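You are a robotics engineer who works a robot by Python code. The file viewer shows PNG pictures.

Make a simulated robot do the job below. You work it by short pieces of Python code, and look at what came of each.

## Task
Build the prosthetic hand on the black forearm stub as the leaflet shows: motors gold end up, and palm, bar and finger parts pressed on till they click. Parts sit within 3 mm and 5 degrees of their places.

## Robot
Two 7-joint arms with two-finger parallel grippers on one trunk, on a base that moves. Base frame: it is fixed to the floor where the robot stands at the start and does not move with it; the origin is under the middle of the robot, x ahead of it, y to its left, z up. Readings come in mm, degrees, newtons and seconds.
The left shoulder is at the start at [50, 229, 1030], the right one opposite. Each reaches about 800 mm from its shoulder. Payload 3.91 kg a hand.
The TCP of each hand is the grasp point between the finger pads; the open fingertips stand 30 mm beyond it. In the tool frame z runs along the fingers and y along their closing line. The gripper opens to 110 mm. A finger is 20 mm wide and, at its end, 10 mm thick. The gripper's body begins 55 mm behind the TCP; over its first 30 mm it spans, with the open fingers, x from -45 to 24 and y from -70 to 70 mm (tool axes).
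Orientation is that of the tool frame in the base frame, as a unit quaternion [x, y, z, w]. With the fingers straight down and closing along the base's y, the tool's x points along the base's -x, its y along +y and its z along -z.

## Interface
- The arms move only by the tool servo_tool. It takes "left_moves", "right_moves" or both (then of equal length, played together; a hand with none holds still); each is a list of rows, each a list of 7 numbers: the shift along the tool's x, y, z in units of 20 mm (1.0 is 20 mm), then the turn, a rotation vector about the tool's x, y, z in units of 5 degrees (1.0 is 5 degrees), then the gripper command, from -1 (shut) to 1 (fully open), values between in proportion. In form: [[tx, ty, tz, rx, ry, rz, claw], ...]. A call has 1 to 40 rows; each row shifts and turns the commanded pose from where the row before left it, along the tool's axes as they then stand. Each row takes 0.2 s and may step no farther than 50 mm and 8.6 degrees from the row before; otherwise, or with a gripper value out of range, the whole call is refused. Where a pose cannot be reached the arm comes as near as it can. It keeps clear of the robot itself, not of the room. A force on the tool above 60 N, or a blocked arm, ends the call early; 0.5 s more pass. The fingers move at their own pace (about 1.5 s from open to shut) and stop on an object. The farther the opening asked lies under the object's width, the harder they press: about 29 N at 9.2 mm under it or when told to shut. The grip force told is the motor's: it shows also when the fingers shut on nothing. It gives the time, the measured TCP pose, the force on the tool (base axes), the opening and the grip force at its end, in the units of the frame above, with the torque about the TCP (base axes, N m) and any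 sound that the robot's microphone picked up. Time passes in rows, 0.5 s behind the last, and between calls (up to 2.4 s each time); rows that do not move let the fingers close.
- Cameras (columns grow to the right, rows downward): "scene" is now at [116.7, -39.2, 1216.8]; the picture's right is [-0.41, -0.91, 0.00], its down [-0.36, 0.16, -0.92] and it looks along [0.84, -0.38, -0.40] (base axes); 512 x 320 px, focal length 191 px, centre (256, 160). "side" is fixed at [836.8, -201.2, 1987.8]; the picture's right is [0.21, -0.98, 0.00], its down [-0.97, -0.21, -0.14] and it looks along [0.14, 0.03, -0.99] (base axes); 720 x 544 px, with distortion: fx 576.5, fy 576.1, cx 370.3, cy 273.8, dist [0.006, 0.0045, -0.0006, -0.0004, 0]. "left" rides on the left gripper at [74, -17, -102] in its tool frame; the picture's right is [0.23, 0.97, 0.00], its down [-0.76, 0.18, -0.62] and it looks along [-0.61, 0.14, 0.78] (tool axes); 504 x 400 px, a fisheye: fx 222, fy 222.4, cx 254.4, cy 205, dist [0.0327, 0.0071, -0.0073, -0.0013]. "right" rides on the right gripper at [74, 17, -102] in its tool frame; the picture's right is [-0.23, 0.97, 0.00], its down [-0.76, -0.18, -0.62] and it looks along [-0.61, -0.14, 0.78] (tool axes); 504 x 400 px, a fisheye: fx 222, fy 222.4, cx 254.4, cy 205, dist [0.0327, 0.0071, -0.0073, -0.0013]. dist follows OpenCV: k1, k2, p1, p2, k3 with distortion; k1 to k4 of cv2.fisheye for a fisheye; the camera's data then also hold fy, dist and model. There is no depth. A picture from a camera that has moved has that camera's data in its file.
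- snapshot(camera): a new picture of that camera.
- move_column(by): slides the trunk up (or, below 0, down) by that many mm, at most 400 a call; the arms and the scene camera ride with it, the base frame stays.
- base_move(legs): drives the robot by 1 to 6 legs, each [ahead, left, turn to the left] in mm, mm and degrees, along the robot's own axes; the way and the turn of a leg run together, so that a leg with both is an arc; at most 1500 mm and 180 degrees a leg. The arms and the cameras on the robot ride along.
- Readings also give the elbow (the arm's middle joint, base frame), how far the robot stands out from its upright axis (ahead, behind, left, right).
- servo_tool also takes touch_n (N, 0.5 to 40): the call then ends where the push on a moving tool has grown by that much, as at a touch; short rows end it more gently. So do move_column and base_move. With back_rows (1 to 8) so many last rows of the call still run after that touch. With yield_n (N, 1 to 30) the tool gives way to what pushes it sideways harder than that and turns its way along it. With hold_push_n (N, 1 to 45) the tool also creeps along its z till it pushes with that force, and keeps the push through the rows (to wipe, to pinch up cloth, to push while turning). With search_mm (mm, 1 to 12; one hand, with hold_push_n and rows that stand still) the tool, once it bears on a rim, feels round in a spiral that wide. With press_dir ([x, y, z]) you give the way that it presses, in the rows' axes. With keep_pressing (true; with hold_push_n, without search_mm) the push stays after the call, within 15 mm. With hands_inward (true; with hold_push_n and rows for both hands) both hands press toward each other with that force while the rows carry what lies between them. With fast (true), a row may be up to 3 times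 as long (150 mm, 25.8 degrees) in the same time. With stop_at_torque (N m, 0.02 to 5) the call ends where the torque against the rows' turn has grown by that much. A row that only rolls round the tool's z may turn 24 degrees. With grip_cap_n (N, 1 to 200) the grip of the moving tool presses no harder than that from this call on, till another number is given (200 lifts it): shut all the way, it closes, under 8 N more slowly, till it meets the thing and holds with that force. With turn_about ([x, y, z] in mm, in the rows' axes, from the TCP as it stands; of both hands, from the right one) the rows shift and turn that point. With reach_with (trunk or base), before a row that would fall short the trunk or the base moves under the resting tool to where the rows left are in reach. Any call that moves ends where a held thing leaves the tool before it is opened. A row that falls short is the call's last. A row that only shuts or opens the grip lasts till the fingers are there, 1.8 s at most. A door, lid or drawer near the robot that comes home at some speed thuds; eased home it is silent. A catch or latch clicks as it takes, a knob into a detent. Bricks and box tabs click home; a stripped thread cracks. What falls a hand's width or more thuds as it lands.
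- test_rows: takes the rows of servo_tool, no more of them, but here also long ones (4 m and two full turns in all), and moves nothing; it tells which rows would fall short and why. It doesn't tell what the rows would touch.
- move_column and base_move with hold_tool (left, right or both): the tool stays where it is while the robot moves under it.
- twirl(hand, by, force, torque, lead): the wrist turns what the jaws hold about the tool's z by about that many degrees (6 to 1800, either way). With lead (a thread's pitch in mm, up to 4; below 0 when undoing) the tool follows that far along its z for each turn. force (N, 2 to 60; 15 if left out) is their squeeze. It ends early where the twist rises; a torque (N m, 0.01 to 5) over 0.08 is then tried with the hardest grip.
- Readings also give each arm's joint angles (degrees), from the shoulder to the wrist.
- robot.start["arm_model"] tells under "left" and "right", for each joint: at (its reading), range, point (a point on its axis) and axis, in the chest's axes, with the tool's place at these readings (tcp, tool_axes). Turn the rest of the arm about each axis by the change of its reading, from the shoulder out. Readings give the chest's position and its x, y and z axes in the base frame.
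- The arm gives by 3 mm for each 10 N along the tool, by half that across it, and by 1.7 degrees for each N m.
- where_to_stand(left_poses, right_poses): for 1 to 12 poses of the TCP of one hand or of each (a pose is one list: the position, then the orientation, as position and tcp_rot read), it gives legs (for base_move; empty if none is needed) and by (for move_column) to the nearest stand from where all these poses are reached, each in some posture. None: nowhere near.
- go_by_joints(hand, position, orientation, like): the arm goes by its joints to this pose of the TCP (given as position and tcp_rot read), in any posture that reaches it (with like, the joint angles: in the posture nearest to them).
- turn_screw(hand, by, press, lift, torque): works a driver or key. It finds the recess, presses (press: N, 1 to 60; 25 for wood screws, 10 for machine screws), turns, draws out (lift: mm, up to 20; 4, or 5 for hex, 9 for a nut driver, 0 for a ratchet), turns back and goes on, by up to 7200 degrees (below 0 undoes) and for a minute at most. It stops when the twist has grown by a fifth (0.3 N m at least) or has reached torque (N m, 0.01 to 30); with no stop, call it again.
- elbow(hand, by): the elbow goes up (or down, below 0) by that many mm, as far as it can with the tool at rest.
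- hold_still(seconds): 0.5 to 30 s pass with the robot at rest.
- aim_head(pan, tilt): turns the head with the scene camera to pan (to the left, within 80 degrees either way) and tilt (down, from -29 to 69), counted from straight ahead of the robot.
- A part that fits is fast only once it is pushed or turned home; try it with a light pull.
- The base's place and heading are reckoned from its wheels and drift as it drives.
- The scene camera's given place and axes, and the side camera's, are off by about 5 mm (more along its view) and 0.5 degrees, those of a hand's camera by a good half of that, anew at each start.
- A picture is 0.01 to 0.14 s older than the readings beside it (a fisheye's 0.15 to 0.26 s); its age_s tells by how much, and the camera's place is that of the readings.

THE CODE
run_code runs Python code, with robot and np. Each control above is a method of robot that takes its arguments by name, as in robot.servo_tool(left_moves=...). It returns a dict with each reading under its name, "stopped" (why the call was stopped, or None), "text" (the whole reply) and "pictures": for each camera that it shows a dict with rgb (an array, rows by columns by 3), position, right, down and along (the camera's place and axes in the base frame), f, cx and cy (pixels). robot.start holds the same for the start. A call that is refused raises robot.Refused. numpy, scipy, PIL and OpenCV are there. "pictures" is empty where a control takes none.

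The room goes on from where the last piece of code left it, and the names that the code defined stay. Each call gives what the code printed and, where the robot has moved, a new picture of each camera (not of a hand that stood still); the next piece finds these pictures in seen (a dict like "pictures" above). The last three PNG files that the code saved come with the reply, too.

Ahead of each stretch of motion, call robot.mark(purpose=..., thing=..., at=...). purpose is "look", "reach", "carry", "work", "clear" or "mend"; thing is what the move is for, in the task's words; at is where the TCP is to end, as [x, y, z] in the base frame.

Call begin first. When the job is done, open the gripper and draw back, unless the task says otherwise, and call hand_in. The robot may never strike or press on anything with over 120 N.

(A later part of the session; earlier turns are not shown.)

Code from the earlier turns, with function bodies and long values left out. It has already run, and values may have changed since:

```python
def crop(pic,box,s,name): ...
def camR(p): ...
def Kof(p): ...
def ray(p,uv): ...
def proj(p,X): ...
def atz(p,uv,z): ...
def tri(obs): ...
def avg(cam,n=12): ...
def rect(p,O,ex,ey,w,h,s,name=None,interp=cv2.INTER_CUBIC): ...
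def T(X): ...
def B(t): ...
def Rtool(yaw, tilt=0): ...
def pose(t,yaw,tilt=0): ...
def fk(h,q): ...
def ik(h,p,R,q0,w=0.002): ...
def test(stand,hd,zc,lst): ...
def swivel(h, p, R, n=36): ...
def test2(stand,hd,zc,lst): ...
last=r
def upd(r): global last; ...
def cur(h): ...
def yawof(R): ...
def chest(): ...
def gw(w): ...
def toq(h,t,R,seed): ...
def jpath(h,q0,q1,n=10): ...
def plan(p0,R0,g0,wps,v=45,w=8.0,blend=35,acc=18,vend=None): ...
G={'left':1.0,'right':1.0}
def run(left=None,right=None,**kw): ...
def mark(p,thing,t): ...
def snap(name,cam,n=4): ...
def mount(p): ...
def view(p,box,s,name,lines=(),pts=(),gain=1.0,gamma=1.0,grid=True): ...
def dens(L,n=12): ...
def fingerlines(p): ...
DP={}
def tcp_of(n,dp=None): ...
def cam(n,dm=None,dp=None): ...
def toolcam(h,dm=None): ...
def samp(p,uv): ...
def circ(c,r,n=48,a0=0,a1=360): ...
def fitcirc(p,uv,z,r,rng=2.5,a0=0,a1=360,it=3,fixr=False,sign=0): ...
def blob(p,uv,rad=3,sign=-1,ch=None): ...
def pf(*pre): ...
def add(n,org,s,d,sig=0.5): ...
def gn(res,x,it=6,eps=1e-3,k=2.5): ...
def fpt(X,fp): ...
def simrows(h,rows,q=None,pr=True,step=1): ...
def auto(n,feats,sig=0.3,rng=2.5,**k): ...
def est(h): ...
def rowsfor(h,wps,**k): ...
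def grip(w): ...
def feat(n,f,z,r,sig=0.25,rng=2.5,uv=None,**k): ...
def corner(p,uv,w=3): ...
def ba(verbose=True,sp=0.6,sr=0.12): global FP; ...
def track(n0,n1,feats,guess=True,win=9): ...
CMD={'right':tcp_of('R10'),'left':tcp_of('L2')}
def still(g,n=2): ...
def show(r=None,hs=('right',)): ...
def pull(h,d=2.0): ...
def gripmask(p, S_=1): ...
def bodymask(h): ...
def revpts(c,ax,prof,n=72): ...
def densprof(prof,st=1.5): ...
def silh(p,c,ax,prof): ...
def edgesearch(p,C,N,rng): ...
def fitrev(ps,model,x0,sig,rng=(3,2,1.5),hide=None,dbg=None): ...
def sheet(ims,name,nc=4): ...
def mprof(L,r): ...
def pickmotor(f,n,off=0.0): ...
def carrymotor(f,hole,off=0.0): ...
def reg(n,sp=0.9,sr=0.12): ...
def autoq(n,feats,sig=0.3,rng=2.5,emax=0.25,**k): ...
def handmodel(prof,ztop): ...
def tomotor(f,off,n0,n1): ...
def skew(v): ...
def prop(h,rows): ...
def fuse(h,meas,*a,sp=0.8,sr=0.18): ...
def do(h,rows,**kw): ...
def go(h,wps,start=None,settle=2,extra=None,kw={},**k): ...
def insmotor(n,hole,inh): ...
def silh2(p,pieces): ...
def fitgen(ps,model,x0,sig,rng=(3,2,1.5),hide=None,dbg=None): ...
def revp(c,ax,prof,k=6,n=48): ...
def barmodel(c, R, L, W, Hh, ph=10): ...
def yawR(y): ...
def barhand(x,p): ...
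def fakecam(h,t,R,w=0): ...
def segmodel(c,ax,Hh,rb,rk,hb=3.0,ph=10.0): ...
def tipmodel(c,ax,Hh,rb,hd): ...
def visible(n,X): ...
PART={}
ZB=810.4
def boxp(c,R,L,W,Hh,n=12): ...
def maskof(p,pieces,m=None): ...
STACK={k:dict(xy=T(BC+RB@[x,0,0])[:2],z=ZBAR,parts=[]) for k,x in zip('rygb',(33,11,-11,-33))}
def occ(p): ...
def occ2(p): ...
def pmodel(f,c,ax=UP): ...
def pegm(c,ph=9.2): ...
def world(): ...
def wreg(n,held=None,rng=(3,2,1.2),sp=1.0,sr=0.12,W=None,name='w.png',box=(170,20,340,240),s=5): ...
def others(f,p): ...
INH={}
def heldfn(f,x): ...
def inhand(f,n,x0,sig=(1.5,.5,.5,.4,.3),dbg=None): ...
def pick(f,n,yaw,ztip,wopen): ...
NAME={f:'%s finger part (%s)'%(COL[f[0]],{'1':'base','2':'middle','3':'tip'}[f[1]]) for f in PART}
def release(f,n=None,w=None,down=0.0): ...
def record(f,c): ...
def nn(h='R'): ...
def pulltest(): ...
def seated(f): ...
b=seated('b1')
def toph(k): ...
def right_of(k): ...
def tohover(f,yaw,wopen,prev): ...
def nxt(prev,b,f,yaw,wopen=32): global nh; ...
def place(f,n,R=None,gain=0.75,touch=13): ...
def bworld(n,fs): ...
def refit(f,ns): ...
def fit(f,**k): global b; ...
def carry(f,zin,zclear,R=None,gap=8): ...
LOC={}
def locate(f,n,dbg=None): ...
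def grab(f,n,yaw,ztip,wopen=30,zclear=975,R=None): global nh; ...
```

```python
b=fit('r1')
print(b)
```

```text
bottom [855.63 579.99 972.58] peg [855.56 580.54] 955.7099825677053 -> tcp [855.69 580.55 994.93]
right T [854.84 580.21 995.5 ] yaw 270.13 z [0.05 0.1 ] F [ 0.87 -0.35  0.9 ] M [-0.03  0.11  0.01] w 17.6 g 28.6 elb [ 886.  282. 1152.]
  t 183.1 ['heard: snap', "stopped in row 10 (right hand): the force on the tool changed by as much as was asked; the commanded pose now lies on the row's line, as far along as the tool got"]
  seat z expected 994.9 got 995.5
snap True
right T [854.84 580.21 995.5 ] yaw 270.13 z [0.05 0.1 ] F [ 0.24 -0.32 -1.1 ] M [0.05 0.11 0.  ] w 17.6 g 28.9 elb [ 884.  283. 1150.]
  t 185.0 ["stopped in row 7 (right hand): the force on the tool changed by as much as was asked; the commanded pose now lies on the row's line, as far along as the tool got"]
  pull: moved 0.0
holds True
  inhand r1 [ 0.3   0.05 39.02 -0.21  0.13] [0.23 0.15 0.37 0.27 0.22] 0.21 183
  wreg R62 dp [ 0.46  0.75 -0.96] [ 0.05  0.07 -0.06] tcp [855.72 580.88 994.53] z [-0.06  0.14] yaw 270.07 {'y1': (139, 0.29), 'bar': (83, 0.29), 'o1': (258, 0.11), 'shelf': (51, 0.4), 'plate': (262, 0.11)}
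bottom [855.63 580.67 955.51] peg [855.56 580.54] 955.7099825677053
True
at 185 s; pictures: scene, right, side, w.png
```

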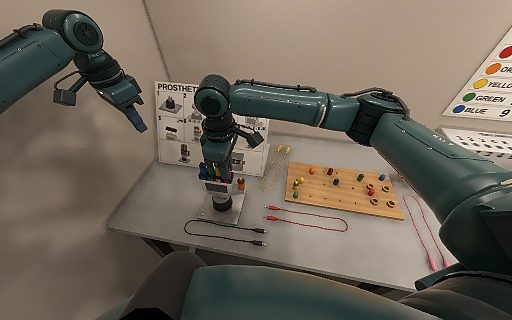

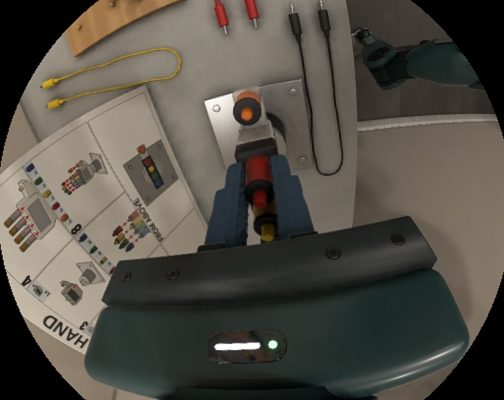

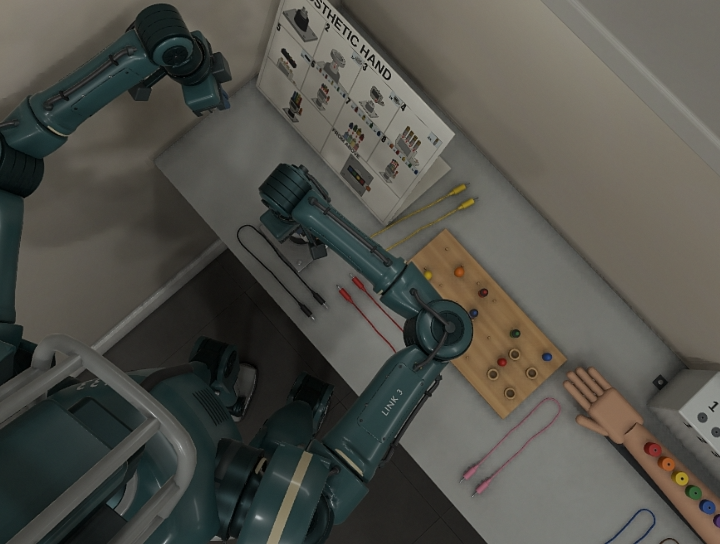

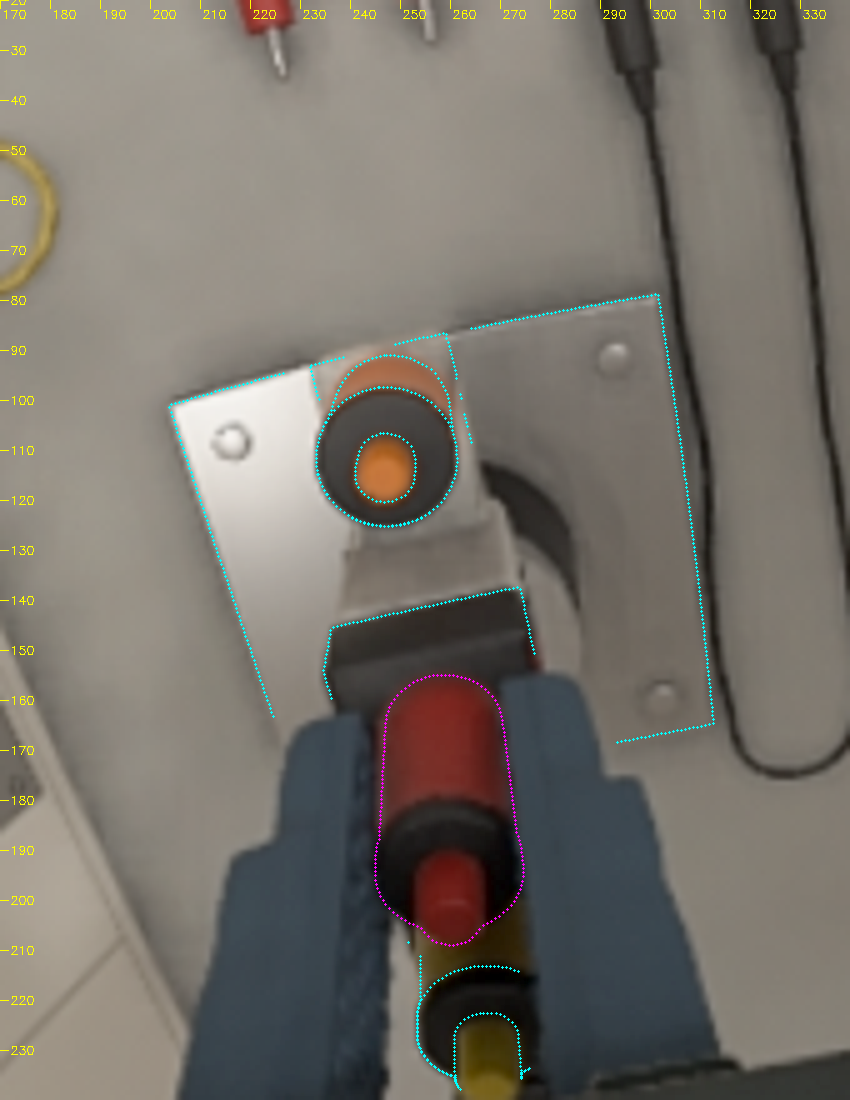

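```python
import inspect
b=np.array([855.63,580.67,955.51])
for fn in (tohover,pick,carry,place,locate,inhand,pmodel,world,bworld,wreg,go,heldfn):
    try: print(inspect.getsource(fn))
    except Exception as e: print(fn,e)
for k,v in PART.items(): print(k,v)
```

```text
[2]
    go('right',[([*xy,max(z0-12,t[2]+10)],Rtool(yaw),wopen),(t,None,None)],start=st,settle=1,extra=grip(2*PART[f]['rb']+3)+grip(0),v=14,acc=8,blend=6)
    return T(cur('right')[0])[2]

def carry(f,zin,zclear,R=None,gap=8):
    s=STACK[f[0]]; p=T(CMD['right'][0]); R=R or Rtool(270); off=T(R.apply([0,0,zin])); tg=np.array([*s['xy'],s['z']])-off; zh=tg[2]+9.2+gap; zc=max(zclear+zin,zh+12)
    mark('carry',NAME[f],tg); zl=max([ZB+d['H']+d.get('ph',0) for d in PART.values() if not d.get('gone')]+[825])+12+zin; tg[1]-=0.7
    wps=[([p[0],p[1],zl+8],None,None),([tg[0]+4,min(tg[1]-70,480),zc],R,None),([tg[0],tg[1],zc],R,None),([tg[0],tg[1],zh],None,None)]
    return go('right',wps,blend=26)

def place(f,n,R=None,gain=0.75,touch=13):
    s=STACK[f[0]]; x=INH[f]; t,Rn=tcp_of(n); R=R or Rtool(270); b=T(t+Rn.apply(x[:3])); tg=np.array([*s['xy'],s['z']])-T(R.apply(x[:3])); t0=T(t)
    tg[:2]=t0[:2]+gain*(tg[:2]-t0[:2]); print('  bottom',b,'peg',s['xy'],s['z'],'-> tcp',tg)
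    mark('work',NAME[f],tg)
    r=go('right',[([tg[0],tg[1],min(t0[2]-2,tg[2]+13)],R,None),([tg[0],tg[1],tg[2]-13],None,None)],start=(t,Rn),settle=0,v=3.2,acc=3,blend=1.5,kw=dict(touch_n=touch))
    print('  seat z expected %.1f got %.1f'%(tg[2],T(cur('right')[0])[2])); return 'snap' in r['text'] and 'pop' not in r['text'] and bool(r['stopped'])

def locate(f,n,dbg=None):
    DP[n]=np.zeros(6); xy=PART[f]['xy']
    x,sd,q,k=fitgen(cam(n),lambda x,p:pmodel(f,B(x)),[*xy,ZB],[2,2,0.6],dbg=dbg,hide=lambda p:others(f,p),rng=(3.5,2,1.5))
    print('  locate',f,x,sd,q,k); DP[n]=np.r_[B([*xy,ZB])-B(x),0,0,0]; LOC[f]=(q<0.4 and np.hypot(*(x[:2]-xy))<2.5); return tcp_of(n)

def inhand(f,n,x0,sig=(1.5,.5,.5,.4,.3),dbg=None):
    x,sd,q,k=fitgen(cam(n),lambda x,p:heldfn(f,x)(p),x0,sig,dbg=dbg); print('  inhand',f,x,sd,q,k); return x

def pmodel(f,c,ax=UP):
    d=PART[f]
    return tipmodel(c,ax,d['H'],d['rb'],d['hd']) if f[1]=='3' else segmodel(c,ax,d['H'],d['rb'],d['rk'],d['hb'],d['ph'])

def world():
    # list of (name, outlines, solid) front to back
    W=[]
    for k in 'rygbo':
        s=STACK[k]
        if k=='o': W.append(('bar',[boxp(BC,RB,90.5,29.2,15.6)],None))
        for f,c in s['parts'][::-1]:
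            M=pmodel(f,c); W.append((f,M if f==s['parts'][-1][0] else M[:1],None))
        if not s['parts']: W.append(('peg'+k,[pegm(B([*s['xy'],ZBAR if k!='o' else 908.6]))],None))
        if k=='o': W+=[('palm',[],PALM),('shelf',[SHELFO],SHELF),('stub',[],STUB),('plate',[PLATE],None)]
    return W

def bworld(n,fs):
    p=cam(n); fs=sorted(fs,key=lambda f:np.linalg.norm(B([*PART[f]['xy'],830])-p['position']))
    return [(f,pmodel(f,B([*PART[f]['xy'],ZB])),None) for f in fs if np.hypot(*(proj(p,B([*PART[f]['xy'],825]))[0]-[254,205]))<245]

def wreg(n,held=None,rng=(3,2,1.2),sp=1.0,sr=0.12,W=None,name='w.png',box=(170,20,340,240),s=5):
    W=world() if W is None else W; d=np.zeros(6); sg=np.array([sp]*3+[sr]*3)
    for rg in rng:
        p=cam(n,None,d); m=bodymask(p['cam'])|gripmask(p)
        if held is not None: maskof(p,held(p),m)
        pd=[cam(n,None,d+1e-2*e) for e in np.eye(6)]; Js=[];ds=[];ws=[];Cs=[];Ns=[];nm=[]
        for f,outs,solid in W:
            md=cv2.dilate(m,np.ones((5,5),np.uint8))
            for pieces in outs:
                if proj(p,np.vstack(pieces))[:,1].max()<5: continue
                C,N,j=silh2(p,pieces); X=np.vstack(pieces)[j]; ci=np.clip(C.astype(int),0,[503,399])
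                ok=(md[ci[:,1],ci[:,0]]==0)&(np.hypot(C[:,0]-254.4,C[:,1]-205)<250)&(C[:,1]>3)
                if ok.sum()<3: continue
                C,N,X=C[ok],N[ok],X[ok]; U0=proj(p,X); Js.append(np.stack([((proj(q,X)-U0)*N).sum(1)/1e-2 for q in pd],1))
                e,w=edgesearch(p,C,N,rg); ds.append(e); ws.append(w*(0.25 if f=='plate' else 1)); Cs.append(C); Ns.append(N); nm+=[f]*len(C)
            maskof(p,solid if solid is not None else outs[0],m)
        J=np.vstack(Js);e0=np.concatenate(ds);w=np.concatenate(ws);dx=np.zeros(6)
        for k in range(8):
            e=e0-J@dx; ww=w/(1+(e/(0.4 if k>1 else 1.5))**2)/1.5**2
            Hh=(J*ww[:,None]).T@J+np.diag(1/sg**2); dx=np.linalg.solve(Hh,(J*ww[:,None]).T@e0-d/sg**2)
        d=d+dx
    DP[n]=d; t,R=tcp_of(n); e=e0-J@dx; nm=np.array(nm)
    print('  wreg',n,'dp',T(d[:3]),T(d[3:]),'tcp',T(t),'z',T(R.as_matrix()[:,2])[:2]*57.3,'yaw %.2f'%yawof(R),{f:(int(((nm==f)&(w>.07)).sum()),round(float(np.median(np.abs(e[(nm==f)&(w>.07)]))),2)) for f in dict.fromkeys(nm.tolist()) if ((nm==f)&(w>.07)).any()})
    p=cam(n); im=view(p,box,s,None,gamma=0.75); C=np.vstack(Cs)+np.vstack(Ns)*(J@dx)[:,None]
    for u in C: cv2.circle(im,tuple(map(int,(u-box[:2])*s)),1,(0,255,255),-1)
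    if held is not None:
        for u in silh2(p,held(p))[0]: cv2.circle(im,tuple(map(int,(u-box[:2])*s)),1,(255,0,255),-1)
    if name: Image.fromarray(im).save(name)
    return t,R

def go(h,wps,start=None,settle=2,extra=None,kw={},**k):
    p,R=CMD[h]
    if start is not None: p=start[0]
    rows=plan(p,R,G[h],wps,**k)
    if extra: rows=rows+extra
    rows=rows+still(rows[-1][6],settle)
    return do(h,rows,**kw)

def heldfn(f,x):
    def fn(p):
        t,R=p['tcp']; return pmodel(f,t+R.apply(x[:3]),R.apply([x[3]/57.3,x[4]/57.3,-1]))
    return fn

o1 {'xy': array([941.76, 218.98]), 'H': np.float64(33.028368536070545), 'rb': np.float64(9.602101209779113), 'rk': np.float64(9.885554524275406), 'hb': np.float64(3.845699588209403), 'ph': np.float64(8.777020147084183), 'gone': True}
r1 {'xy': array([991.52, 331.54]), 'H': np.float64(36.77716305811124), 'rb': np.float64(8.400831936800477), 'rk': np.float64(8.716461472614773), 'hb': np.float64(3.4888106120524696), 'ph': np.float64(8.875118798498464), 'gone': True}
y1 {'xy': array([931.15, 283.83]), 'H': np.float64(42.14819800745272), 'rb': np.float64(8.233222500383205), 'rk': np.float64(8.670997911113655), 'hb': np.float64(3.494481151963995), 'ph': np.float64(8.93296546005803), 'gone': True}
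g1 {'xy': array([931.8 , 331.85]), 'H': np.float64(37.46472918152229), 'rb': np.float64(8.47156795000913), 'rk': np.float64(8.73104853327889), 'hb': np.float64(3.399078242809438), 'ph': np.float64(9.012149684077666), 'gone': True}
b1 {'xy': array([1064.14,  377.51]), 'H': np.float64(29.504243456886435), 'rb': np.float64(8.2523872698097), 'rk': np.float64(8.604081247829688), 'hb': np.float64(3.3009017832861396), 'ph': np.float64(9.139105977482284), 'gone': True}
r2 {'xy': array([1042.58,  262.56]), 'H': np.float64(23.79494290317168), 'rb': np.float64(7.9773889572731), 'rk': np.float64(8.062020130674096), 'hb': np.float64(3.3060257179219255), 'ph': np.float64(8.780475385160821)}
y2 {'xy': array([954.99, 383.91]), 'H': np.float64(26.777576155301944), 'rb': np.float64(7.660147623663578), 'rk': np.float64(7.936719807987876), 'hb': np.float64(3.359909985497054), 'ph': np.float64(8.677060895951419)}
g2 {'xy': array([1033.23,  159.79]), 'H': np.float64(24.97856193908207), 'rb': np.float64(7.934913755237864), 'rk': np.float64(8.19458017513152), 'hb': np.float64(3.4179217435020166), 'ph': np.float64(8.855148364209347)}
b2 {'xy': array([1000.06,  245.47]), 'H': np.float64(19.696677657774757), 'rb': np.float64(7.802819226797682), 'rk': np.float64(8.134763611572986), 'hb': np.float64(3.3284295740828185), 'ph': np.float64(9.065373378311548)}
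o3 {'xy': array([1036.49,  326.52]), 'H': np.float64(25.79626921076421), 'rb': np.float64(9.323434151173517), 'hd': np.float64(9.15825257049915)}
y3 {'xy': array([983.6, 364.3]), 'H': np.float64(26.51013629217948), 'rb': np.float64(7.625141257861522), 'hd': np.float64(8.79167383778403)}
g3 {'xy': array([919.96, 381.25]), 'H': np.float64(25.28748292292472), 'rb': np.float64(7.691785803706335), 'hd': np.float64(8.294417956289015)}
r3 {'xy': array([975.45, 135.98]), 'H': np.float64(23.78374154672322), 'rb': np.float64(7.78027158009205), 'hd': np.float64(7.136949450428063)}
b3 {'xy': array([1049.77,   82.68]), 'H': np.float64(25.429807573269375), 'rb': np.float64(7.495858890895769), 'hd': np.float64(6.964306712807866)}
at 185 s; pictures: none, as the robot has not moved
```

```python
nxt('r1',b,'b2',229); print(LOC.get('b2'))
```

```text
right T [854.86 580.35 995.5 ] yaw 270.13 z [0.05 0.1 ] F [-0.72 -0.03 -0.6 ] M [ 0.01 -0.    0.01] w 27.6 g 0.0 elb [ 884.  283. 1150.]
  t 185.5 []
right T [999.29 245.2  879.9 ] yaw 229.00 z [0. 0.] F [-0.16 -0.12  0.4 ] M [ 0.03  0.02 -0.01] w 32.6 g 0.1 elb [ 806.   29. 1154.]
  t 189.0 []
  locate b2 [999.29 243.97 810.39] [0.21 0.17 0.49] 0.11 214
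  meas-cmd [ 0.53  0.7  -1.64] [ 0.04 -0.03  0.01]
True
at 189 s; pictures: scene, right, side, a.png
```

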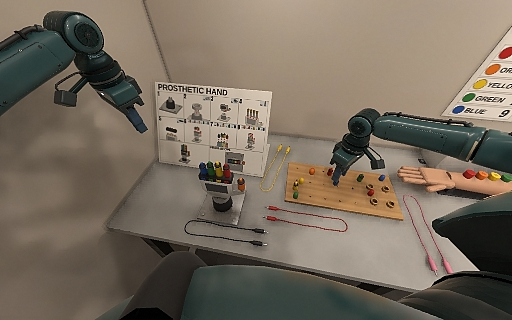

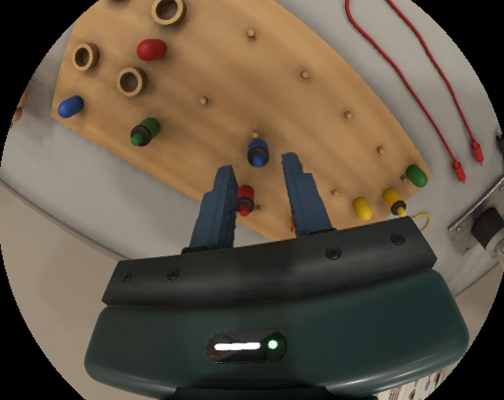

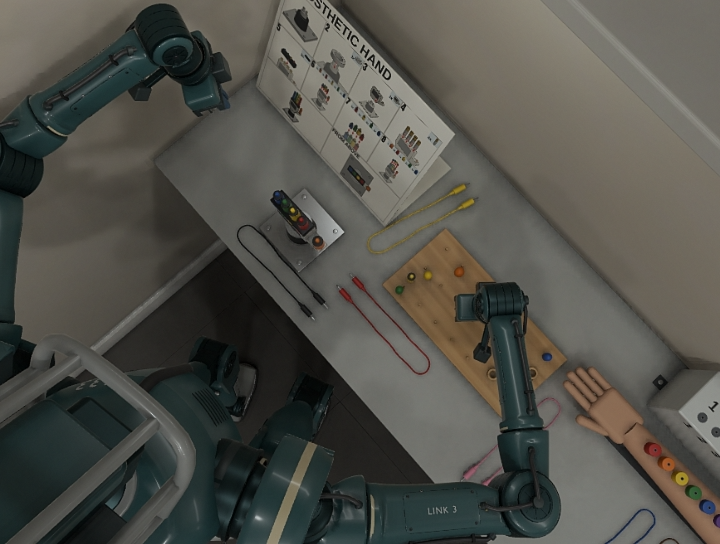

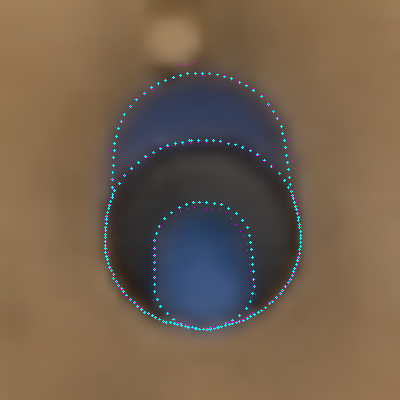

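```python
print(grab('b2',nh,229,4,wopen=30,zclear=1017))
```

```text
right T [999.4  244.54 846.8 ] yaw 229.00 z [0.08 0.08] F [ 1.   -0.01 -0.3 ] M [ 0.02 -0.02  0.01] w 15.9 g 29.2 elb [ 808.   36. 1147.]
  t 191.4 []
  meas-cmd [-0.46 -0.37  0.96] [ 0.05 -0.1   0.04]
  inhand b2 [-0.88  0.12 34.93  0.17  0.01] [0.27 0.13 0.41 0.34 0.26] 0.21 163
right T [ 854.45  644.84 1035.4 ] yaw 270.03 z [ 0.05 -0.15] F [-0.73  0.83  0.  ] M [-0.01  0.02  0.01] w 15.8 g 28.6 elb [ 871.  347. 1187.]
  t 195.1 []
  inhand b2 [-0.6   0.07 34.94 -0.25  0.09] [0.16 0.11 0.15 0.36 0.25] 0.21 162
  wreg R67 dp [1.37 0.15 0.5 ] [ 0.01 -0.   -0.06] tcp [ 855.55  645.13 1035.97] z [-0.01 -0.17] yaw 269.91 {'r1': (244, 0.28), 'y1': (247, 0.29), 'g1': (222, 0.4), 'b1': (60, 0.4), 'bar': (220, 0.29), 'o1': (205, 0.2), 'shelf': (44, 0.25), 'plate': (325, 0.21)}
  meas-cmd [ 0.52 -0.45 -1.17] [-0.17  0.01 -0.09]
bottom [ 855.44  645.83 1001.04] target [855.03 646.29] 985.0103497368325
R67
at 195 s; pictures: scene, right, side, a.png, w.png
```

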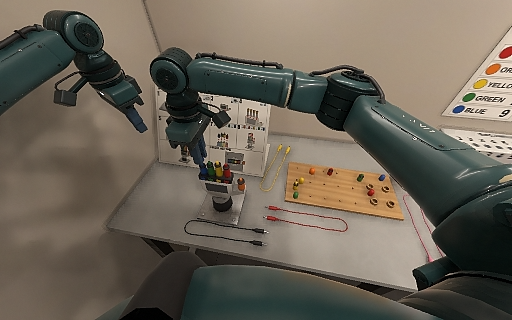

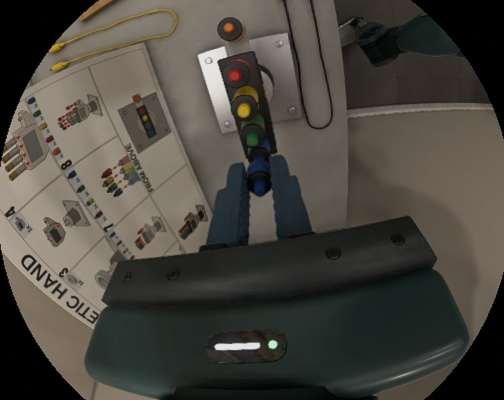

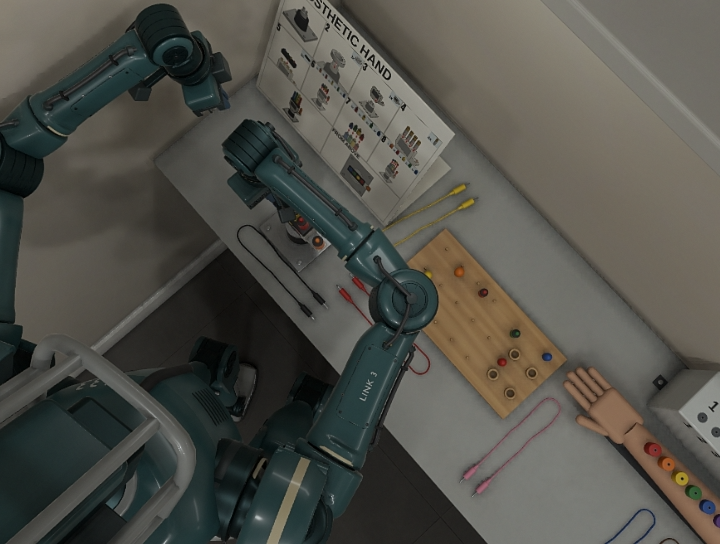

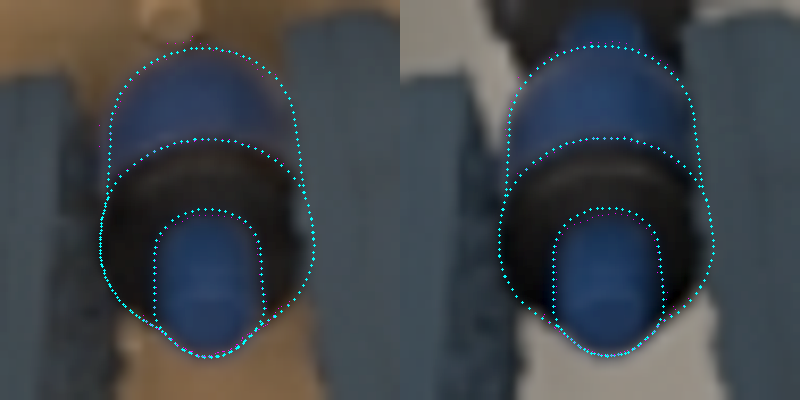

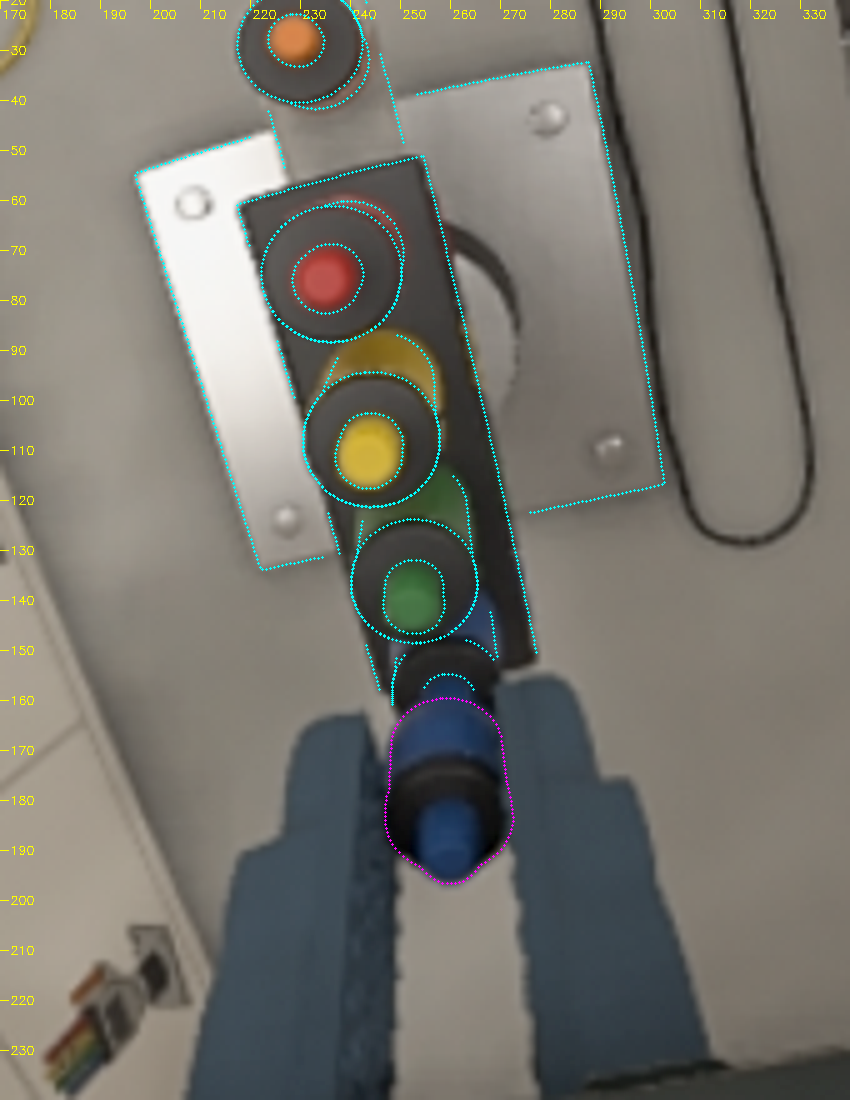

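```python
ok=fit('b2'); print(ok,b)
```

```text
bottom [ 855.44  645.83 1001.04] peg [855.03 646.29] 985.0103497368325 -> tcp [ 855.24  645.4  1019.94]
right T [ 855.43  645.19 1019.7 ] yaw 270.03 z [ 0.05 -0.15] F [-1.99 -2.19  3.4 ] M [-0.08  0.02 -0.05] w 15.8 g 28.9 elb [ 869.  346. 1178.]
  t 197.8 ['heard: snap', "stopped in row 11 (right hand): the force on the tool changed by as much as was asked; the commanded pose now lies on the row's line, as far along as the tool got"]
  seat z expected 1019.9 got 1019.7
snap True
right T [ 855.35  645.13 1019.7 ] yaw 270.03 z [ 0.15 -0.21] F [-1.12 -1.18  0.7 ] M [-0.01 -0.02 -0.01] w 15.8 g 29.0 elb [ 869.  346. 1178.]
  t 200.7 ["stopped in row 10 (right hand): the force on the tool changed by as much as was asked; the commanded pose now lies on the row's line, as far along as the tool got"]
  pull: moved 0.0
holds True
  inhand b2 [-0.46 -0.02 34.89 -0.44  0.03] [0.25 0.12 0.39 0.39 0.26] 0.29 159
  wreg R68 dp [ 0.58  0.32 -0.48] [ 0.04  0.06 -0.07] tcp [ 855.18  645.61 1018.96] z [ 0.09 -0.14] yaw 269.89 {'r1': (279, 0.31), 'y1': (273, 0.31), 'g1': (230, 0.29), 'b1': (5, 0.8), 'bar': (215, 0.3), 'o1': (231, 0.22), 'shelf': (49, 0.28), 'plate': (339, 0.3)}
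bottom [855.26 645.98 984.07] peg [855.03 646.29] 985.0103497368325
True [855.26 645.98 984.07]
at 201 s; pictures: scene, right, side, w.png
```

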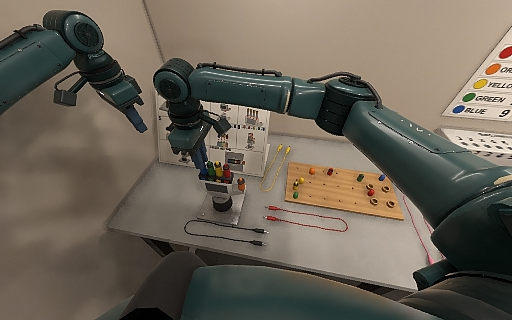

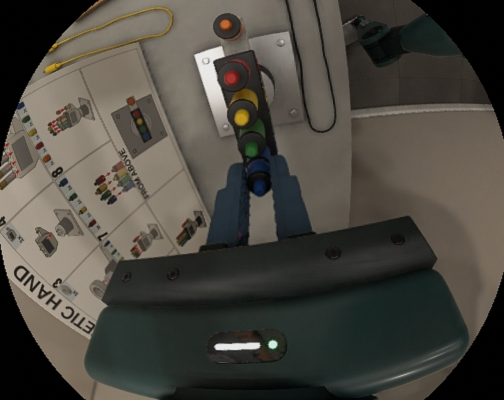

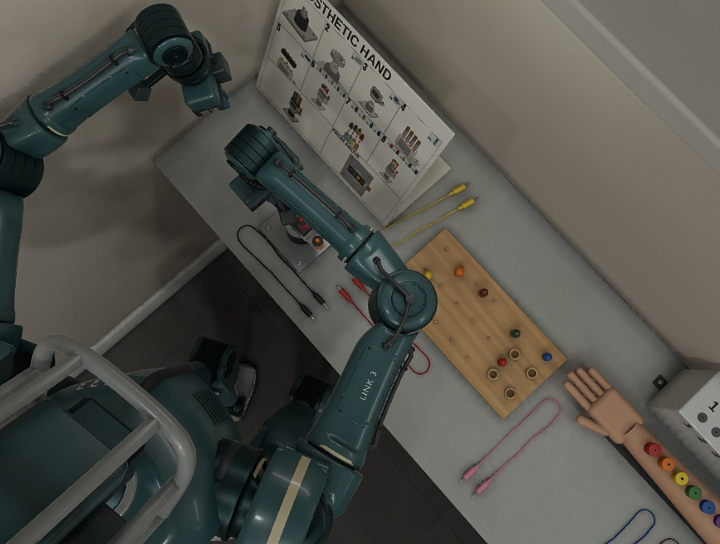

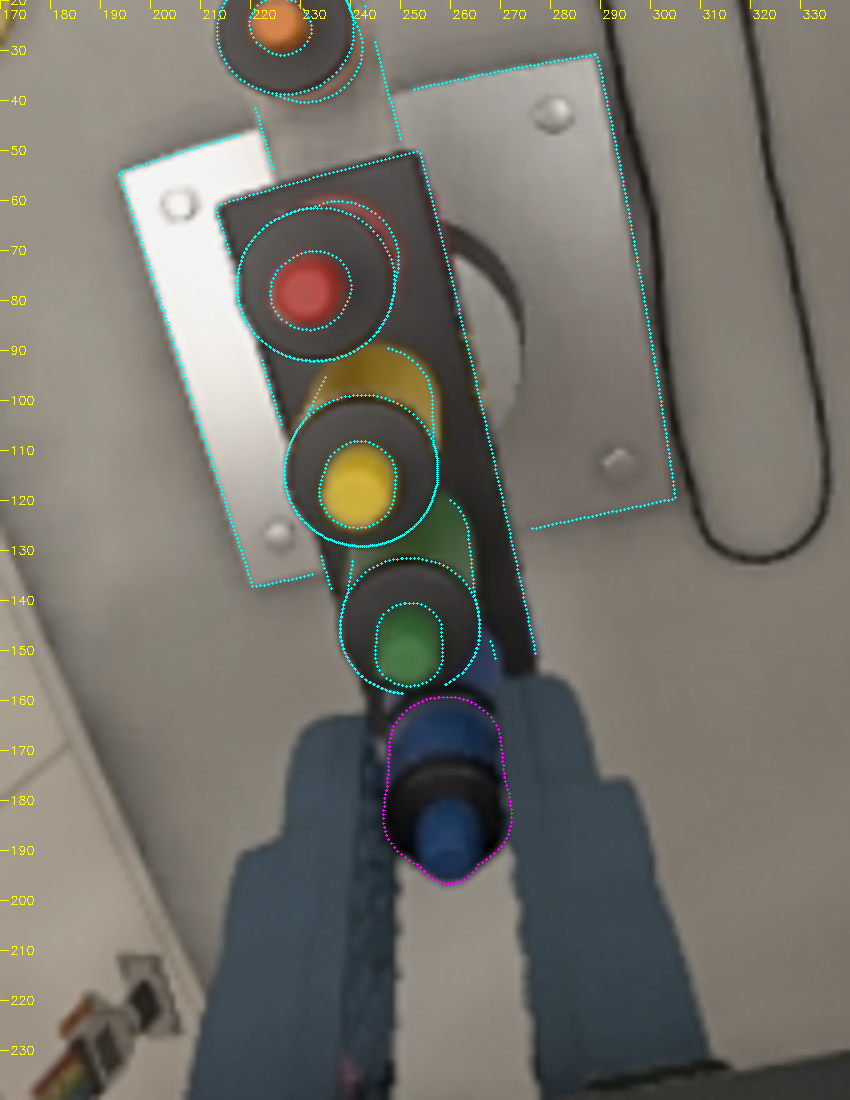

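```python
nxt('b2',b,'g2',270)
if LOC.get('g2'): print(grab('g2',nh,270,4.5,wopen=30,zclear=1017))
```

```text
right T [ 854.8   646.58 1019.7 ] yaw 270.03 z [ 0.05 -0.15] F [ 0.04 -0.22  1.4 ] M [ 0.   -0.04 -0.01] w 26.7 g 0.0 elb [ 870.  349. 1179.]
  t 201.2 []
right T [1034.42  160.33  886.1 ] yaw 269.92 z [0.16 0.31] F [-0.17  0.74 -0.6 ] M [ 0.02 -0.01 -0.04] w 32.0 g 0.0 elb [ 793.    9. 1174.]
  t 205.1 []
  locate g2 [1034.75  159.64  810.18] [0.08 0.24 0.49] 0.19 221
  meas-cmd [-0.4   1.43 -0.31] [ 0.23 -0.11 -0.06]
right T [1032.71  158.1   845.  ] yaw 269.92 z [0.16 0.31] F [-0.15 -0.48  0.5 ] M [ 0.02 -0.02  0.  ] w 15.8 g 29.0 elb [ 797.   18. 1163.]
  t 207.5 []
  meas-cmd [-0.59 -0.65  0.09] [ 0.21 -0.06 -0.08]
  inhand g2 [-1.66  0.05 34.69  0.22  0.03] [0.27 0.14 0.41 0.3  0.25] 0.21 163
right T [ 854.37  622.16 1044.4 ] yaw 269.92 z [0.16 0.31] F [-0.4  -0.29  0.1 ] M [ 0.01  0.01 -0.01] w 15.8 g 29.1 elb [ 880.  328. 1186.]
  t 211.5 []
  inhand g2 [-1.22  0.   34.7  -0.14  0.14] [0.17 0.12 0.15 0.32 0.24] 0.2 162
  wreg R73 dp [0.66 0.33 0.16] [-0.03  0.05 -0.04] tcp [ 854.61  623.33 1044.69] z [0.07 0.25] yaw 269.93 {'r1': (238, 0.31), 'y1': (224, 0.24), 'g1': (87, 0.33), 'bar': (174, 0.21), 'o1': (197, 0.2), 'shelf': (33, 0.21), 'plate': (308, 0.29)}
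  meas-cmd [-0.57 -0.41 -0.28] [ 0.25 -0.07 -0.07]
bottom [ 854.62  625.01 1010.01] target [855.18 624.43] 993.0859292261688
R73
at 212 s; pictures: scene, right, side, a.png, w.png
```

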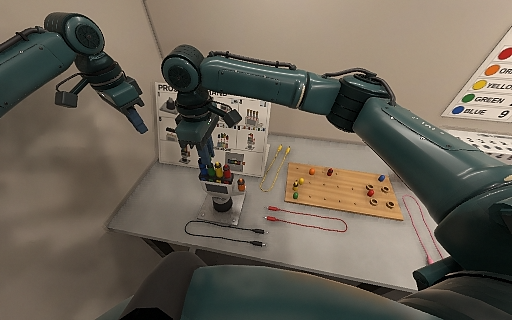

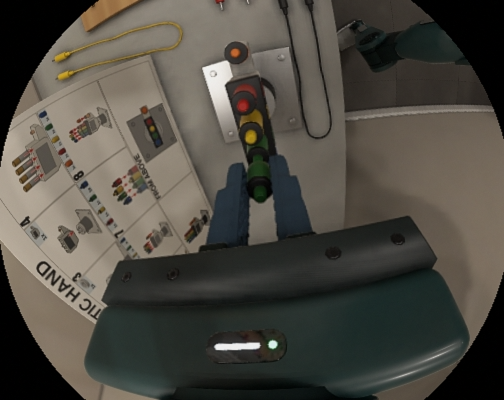

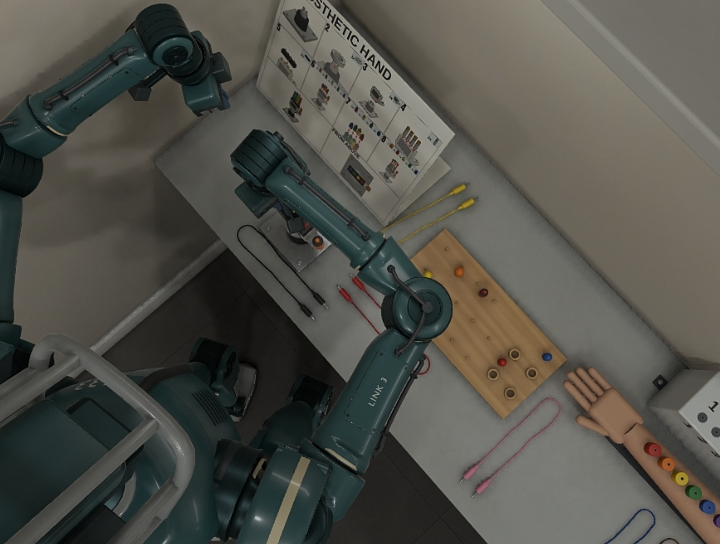

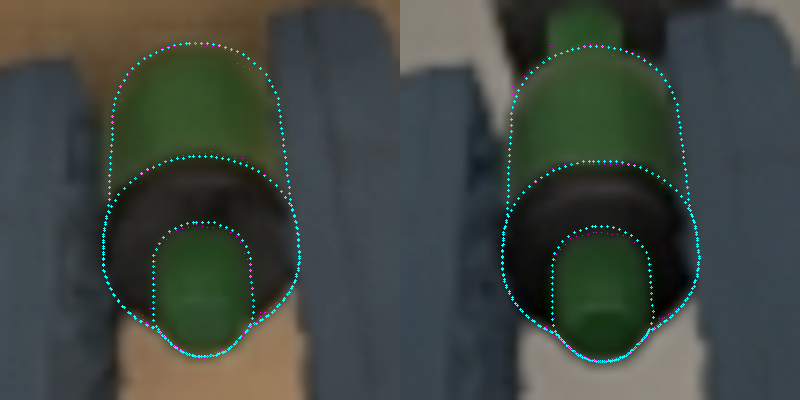

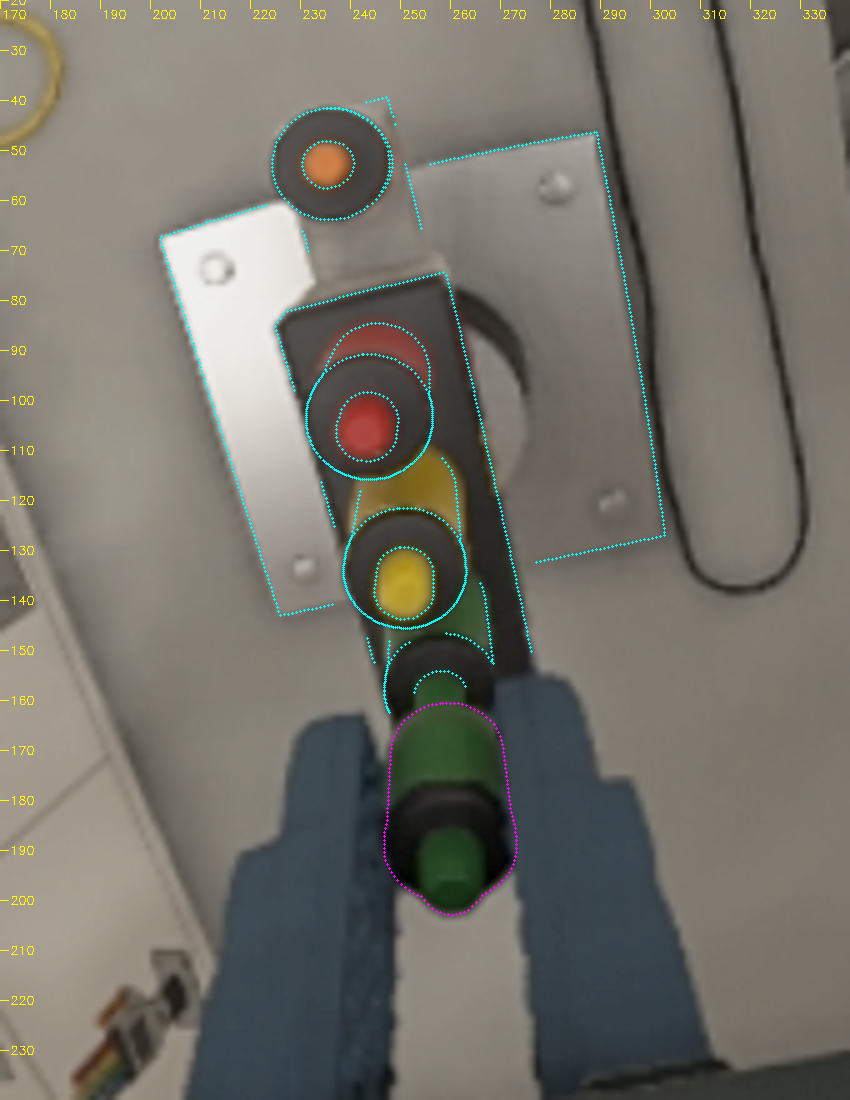

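```python
ok=fit('g2'); print(ok,b)
```

```text
bottom [ 854.62  625.01 1010.01] peg [855.18 624.43] 993.0859292261688 -> tcp [ 855.07  623.01 1027.78]
right T [ 855.3   622.59 1026.2 ] yaw 269.92 z [-0.1   0.05] F [-1.37 -0.5   1.1 ] M [-0.07  0.07  0.02] w 15.8 g 28.7 elb [ 879.  325. 1173.]
  t 214.1 ['heard: snap', "stopped in row 11 (right hand): the force on the tool changed by as much as was asked; the commanded pose now lies on the row's line, as far along as the tool got"]
  seat z expected 1027.8 got 1026.2
snap True
right T [ 855.22  622.53 1026.3 ] yaw 269.92 z [-0.05  0.15] F [-1.07 -0.4  -0.6 ] M [-0.01  0.08  0.03] w 15.8 g 28.9 elb [ 876.  326. 1176.]
  t 215.8 ["stopped in row 6 (right hand): the force on the tool changed by as much as was asked; the commanded pose now lies on the row's line, as far along as the tool got"]
  pull: moved 0.1
holds True
  inhand g2 [-1.09  0.03 34.22 -0.72  0.08] [0.26 0.14 0.39 0.36 0.25] 0.29 162
  wreg R74 dp [ 0.27  0.24 -0.02] [ 0.03  0.04 -0.06] tcp [ 855.46  623.13 1026.51] z [-0.04  0.19] yaw 269.92 {'r1': (268, 0.28), 'y1': (253, 0.31), 'g1': (17, 0.8), 'b2': (67, 0.1), 'bar': (175, 0.21), 'o1': (217, 0.19), 'shelf': (40, 0.3), 'plate': (315, 0.21)}
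bottom [855.41 624.34 992.3 ] peg [855.18 624.43] 993.0859292261688
True [855.41 624.34 992.3 ]
at 216 s; pictures: scene, right, side, w.png
```

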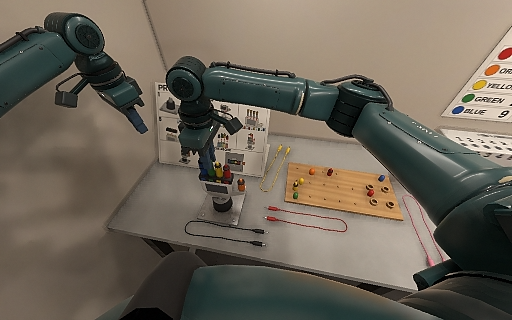

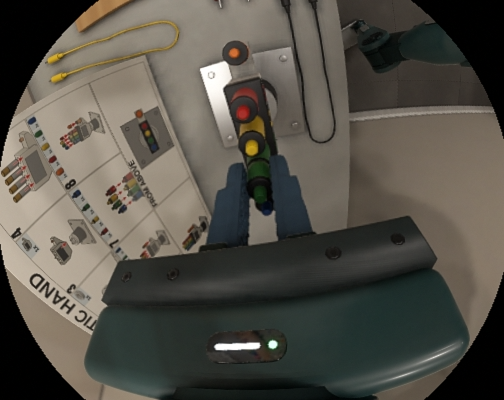

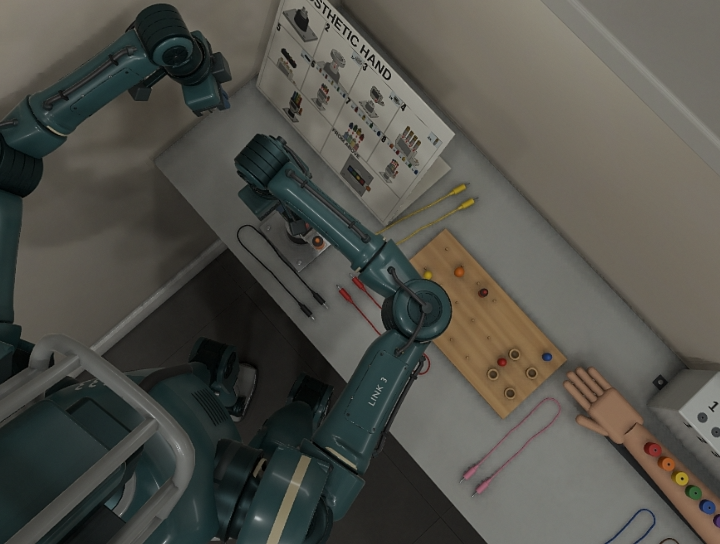

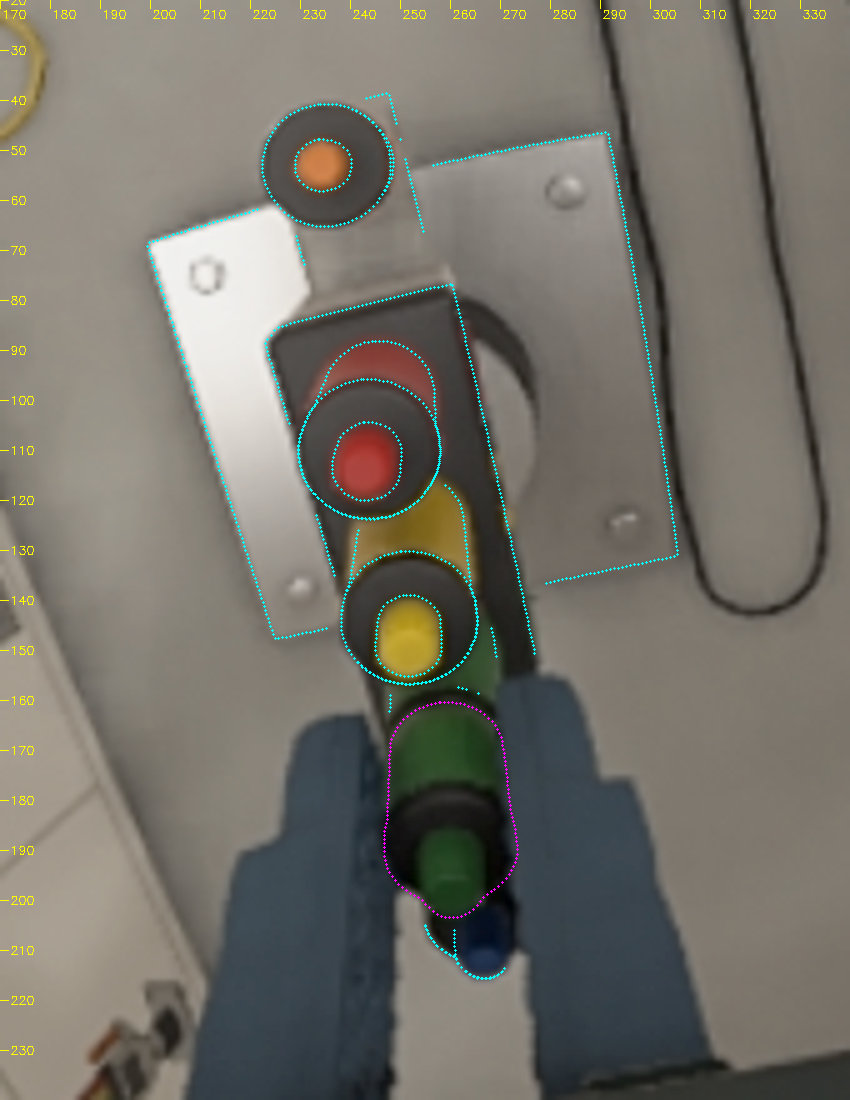

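```python
def trial(f,yaw,ztip=4.5):
    p,R=CMD['right']; t=T(p); xy=PART[f]['xy']
    wps=[([t[0],t[1],t[2]+40],None,None),([t[0],495,t[2]+40],Rtool(270+0.1*(yaw-270)),None),([*xy,930],Rtool(yaw),None),([*xy,ZB+30+ztip],None,None)]
    rows=plan(p,R,G['right'],wps,blend=25)
    r=robot.test_rows(right_moves=rows); print(f,yaw,len(rows),r['text'][:400])
trial('y2',180); trial('o3',188); trial('g3',167); trial('r3',180); trial('y3',241); trial('b3',270)
print({k:v for k,v in last.items() if 'joint' in k})
```

```text
y2 180 19 every row is in reach
o3 188 18 every row is in reach
g3 167 21 every row is in reach
r3 180 19 every row is in reach
y3 241 14 every row is in reach
b3 270 20 every row is in reach
{'left_joint angles': [86.2, 23.8, -72.0, 66.9, 81.7, -97.8, -13.6], 'right_joint angles': [81.1, 13.9, -78.6, 85.8, 80.6, -98.3, 8.1], "right joints allow a turn about the tool's z of": [170.0, -180.0]}
at 216 s; pictures: scene, side
```

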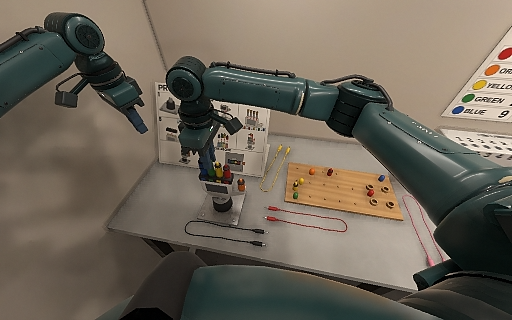

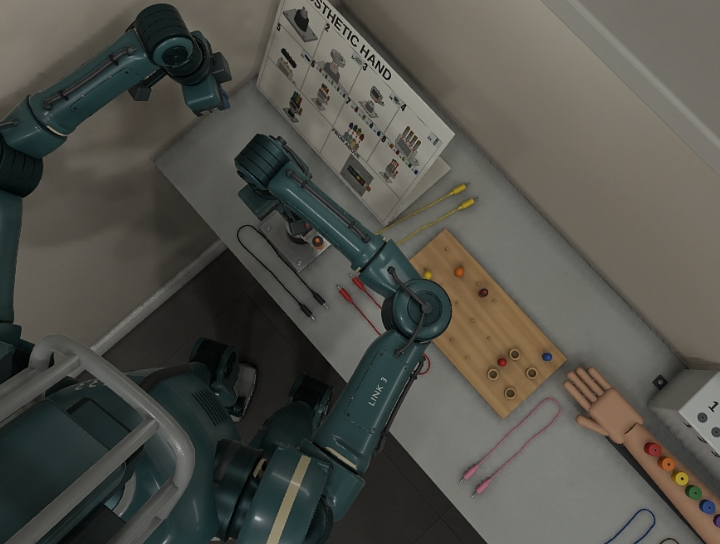

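```python
nxt('g2',b,'y2',180); print(LOC.get('y2'))
```

```text
right T [ 855.88  622.64 1026.5 ] yaw 269.92 z [-0.05  0.15] F [ 0.24  0.18 -0.2 ] M [ 0.01  0.01 -0.02] w 27.1 g 0.1 elb [ 876.  326. 1176.]
  t 216.4 []
right T [953.81 384.25 887.6 ] yaw 180.02 z [-0.11 -0.04] F [ 0.03 -0.72 -0.4 ] M [0.   0.03 0.  ] w 32.2 g 0.1 elb [ 855.  108. 1137.]
  t 220.7 []
  locate y2 [953.76 384.48 810.51] [0.26 0.08 0.51] 0.2 218
  meas-cmd [-0.4  -0.94 -0.16] [0.01 0.13 0.08]
True
at 221 s; pictures: scene, right, side, a.png
```

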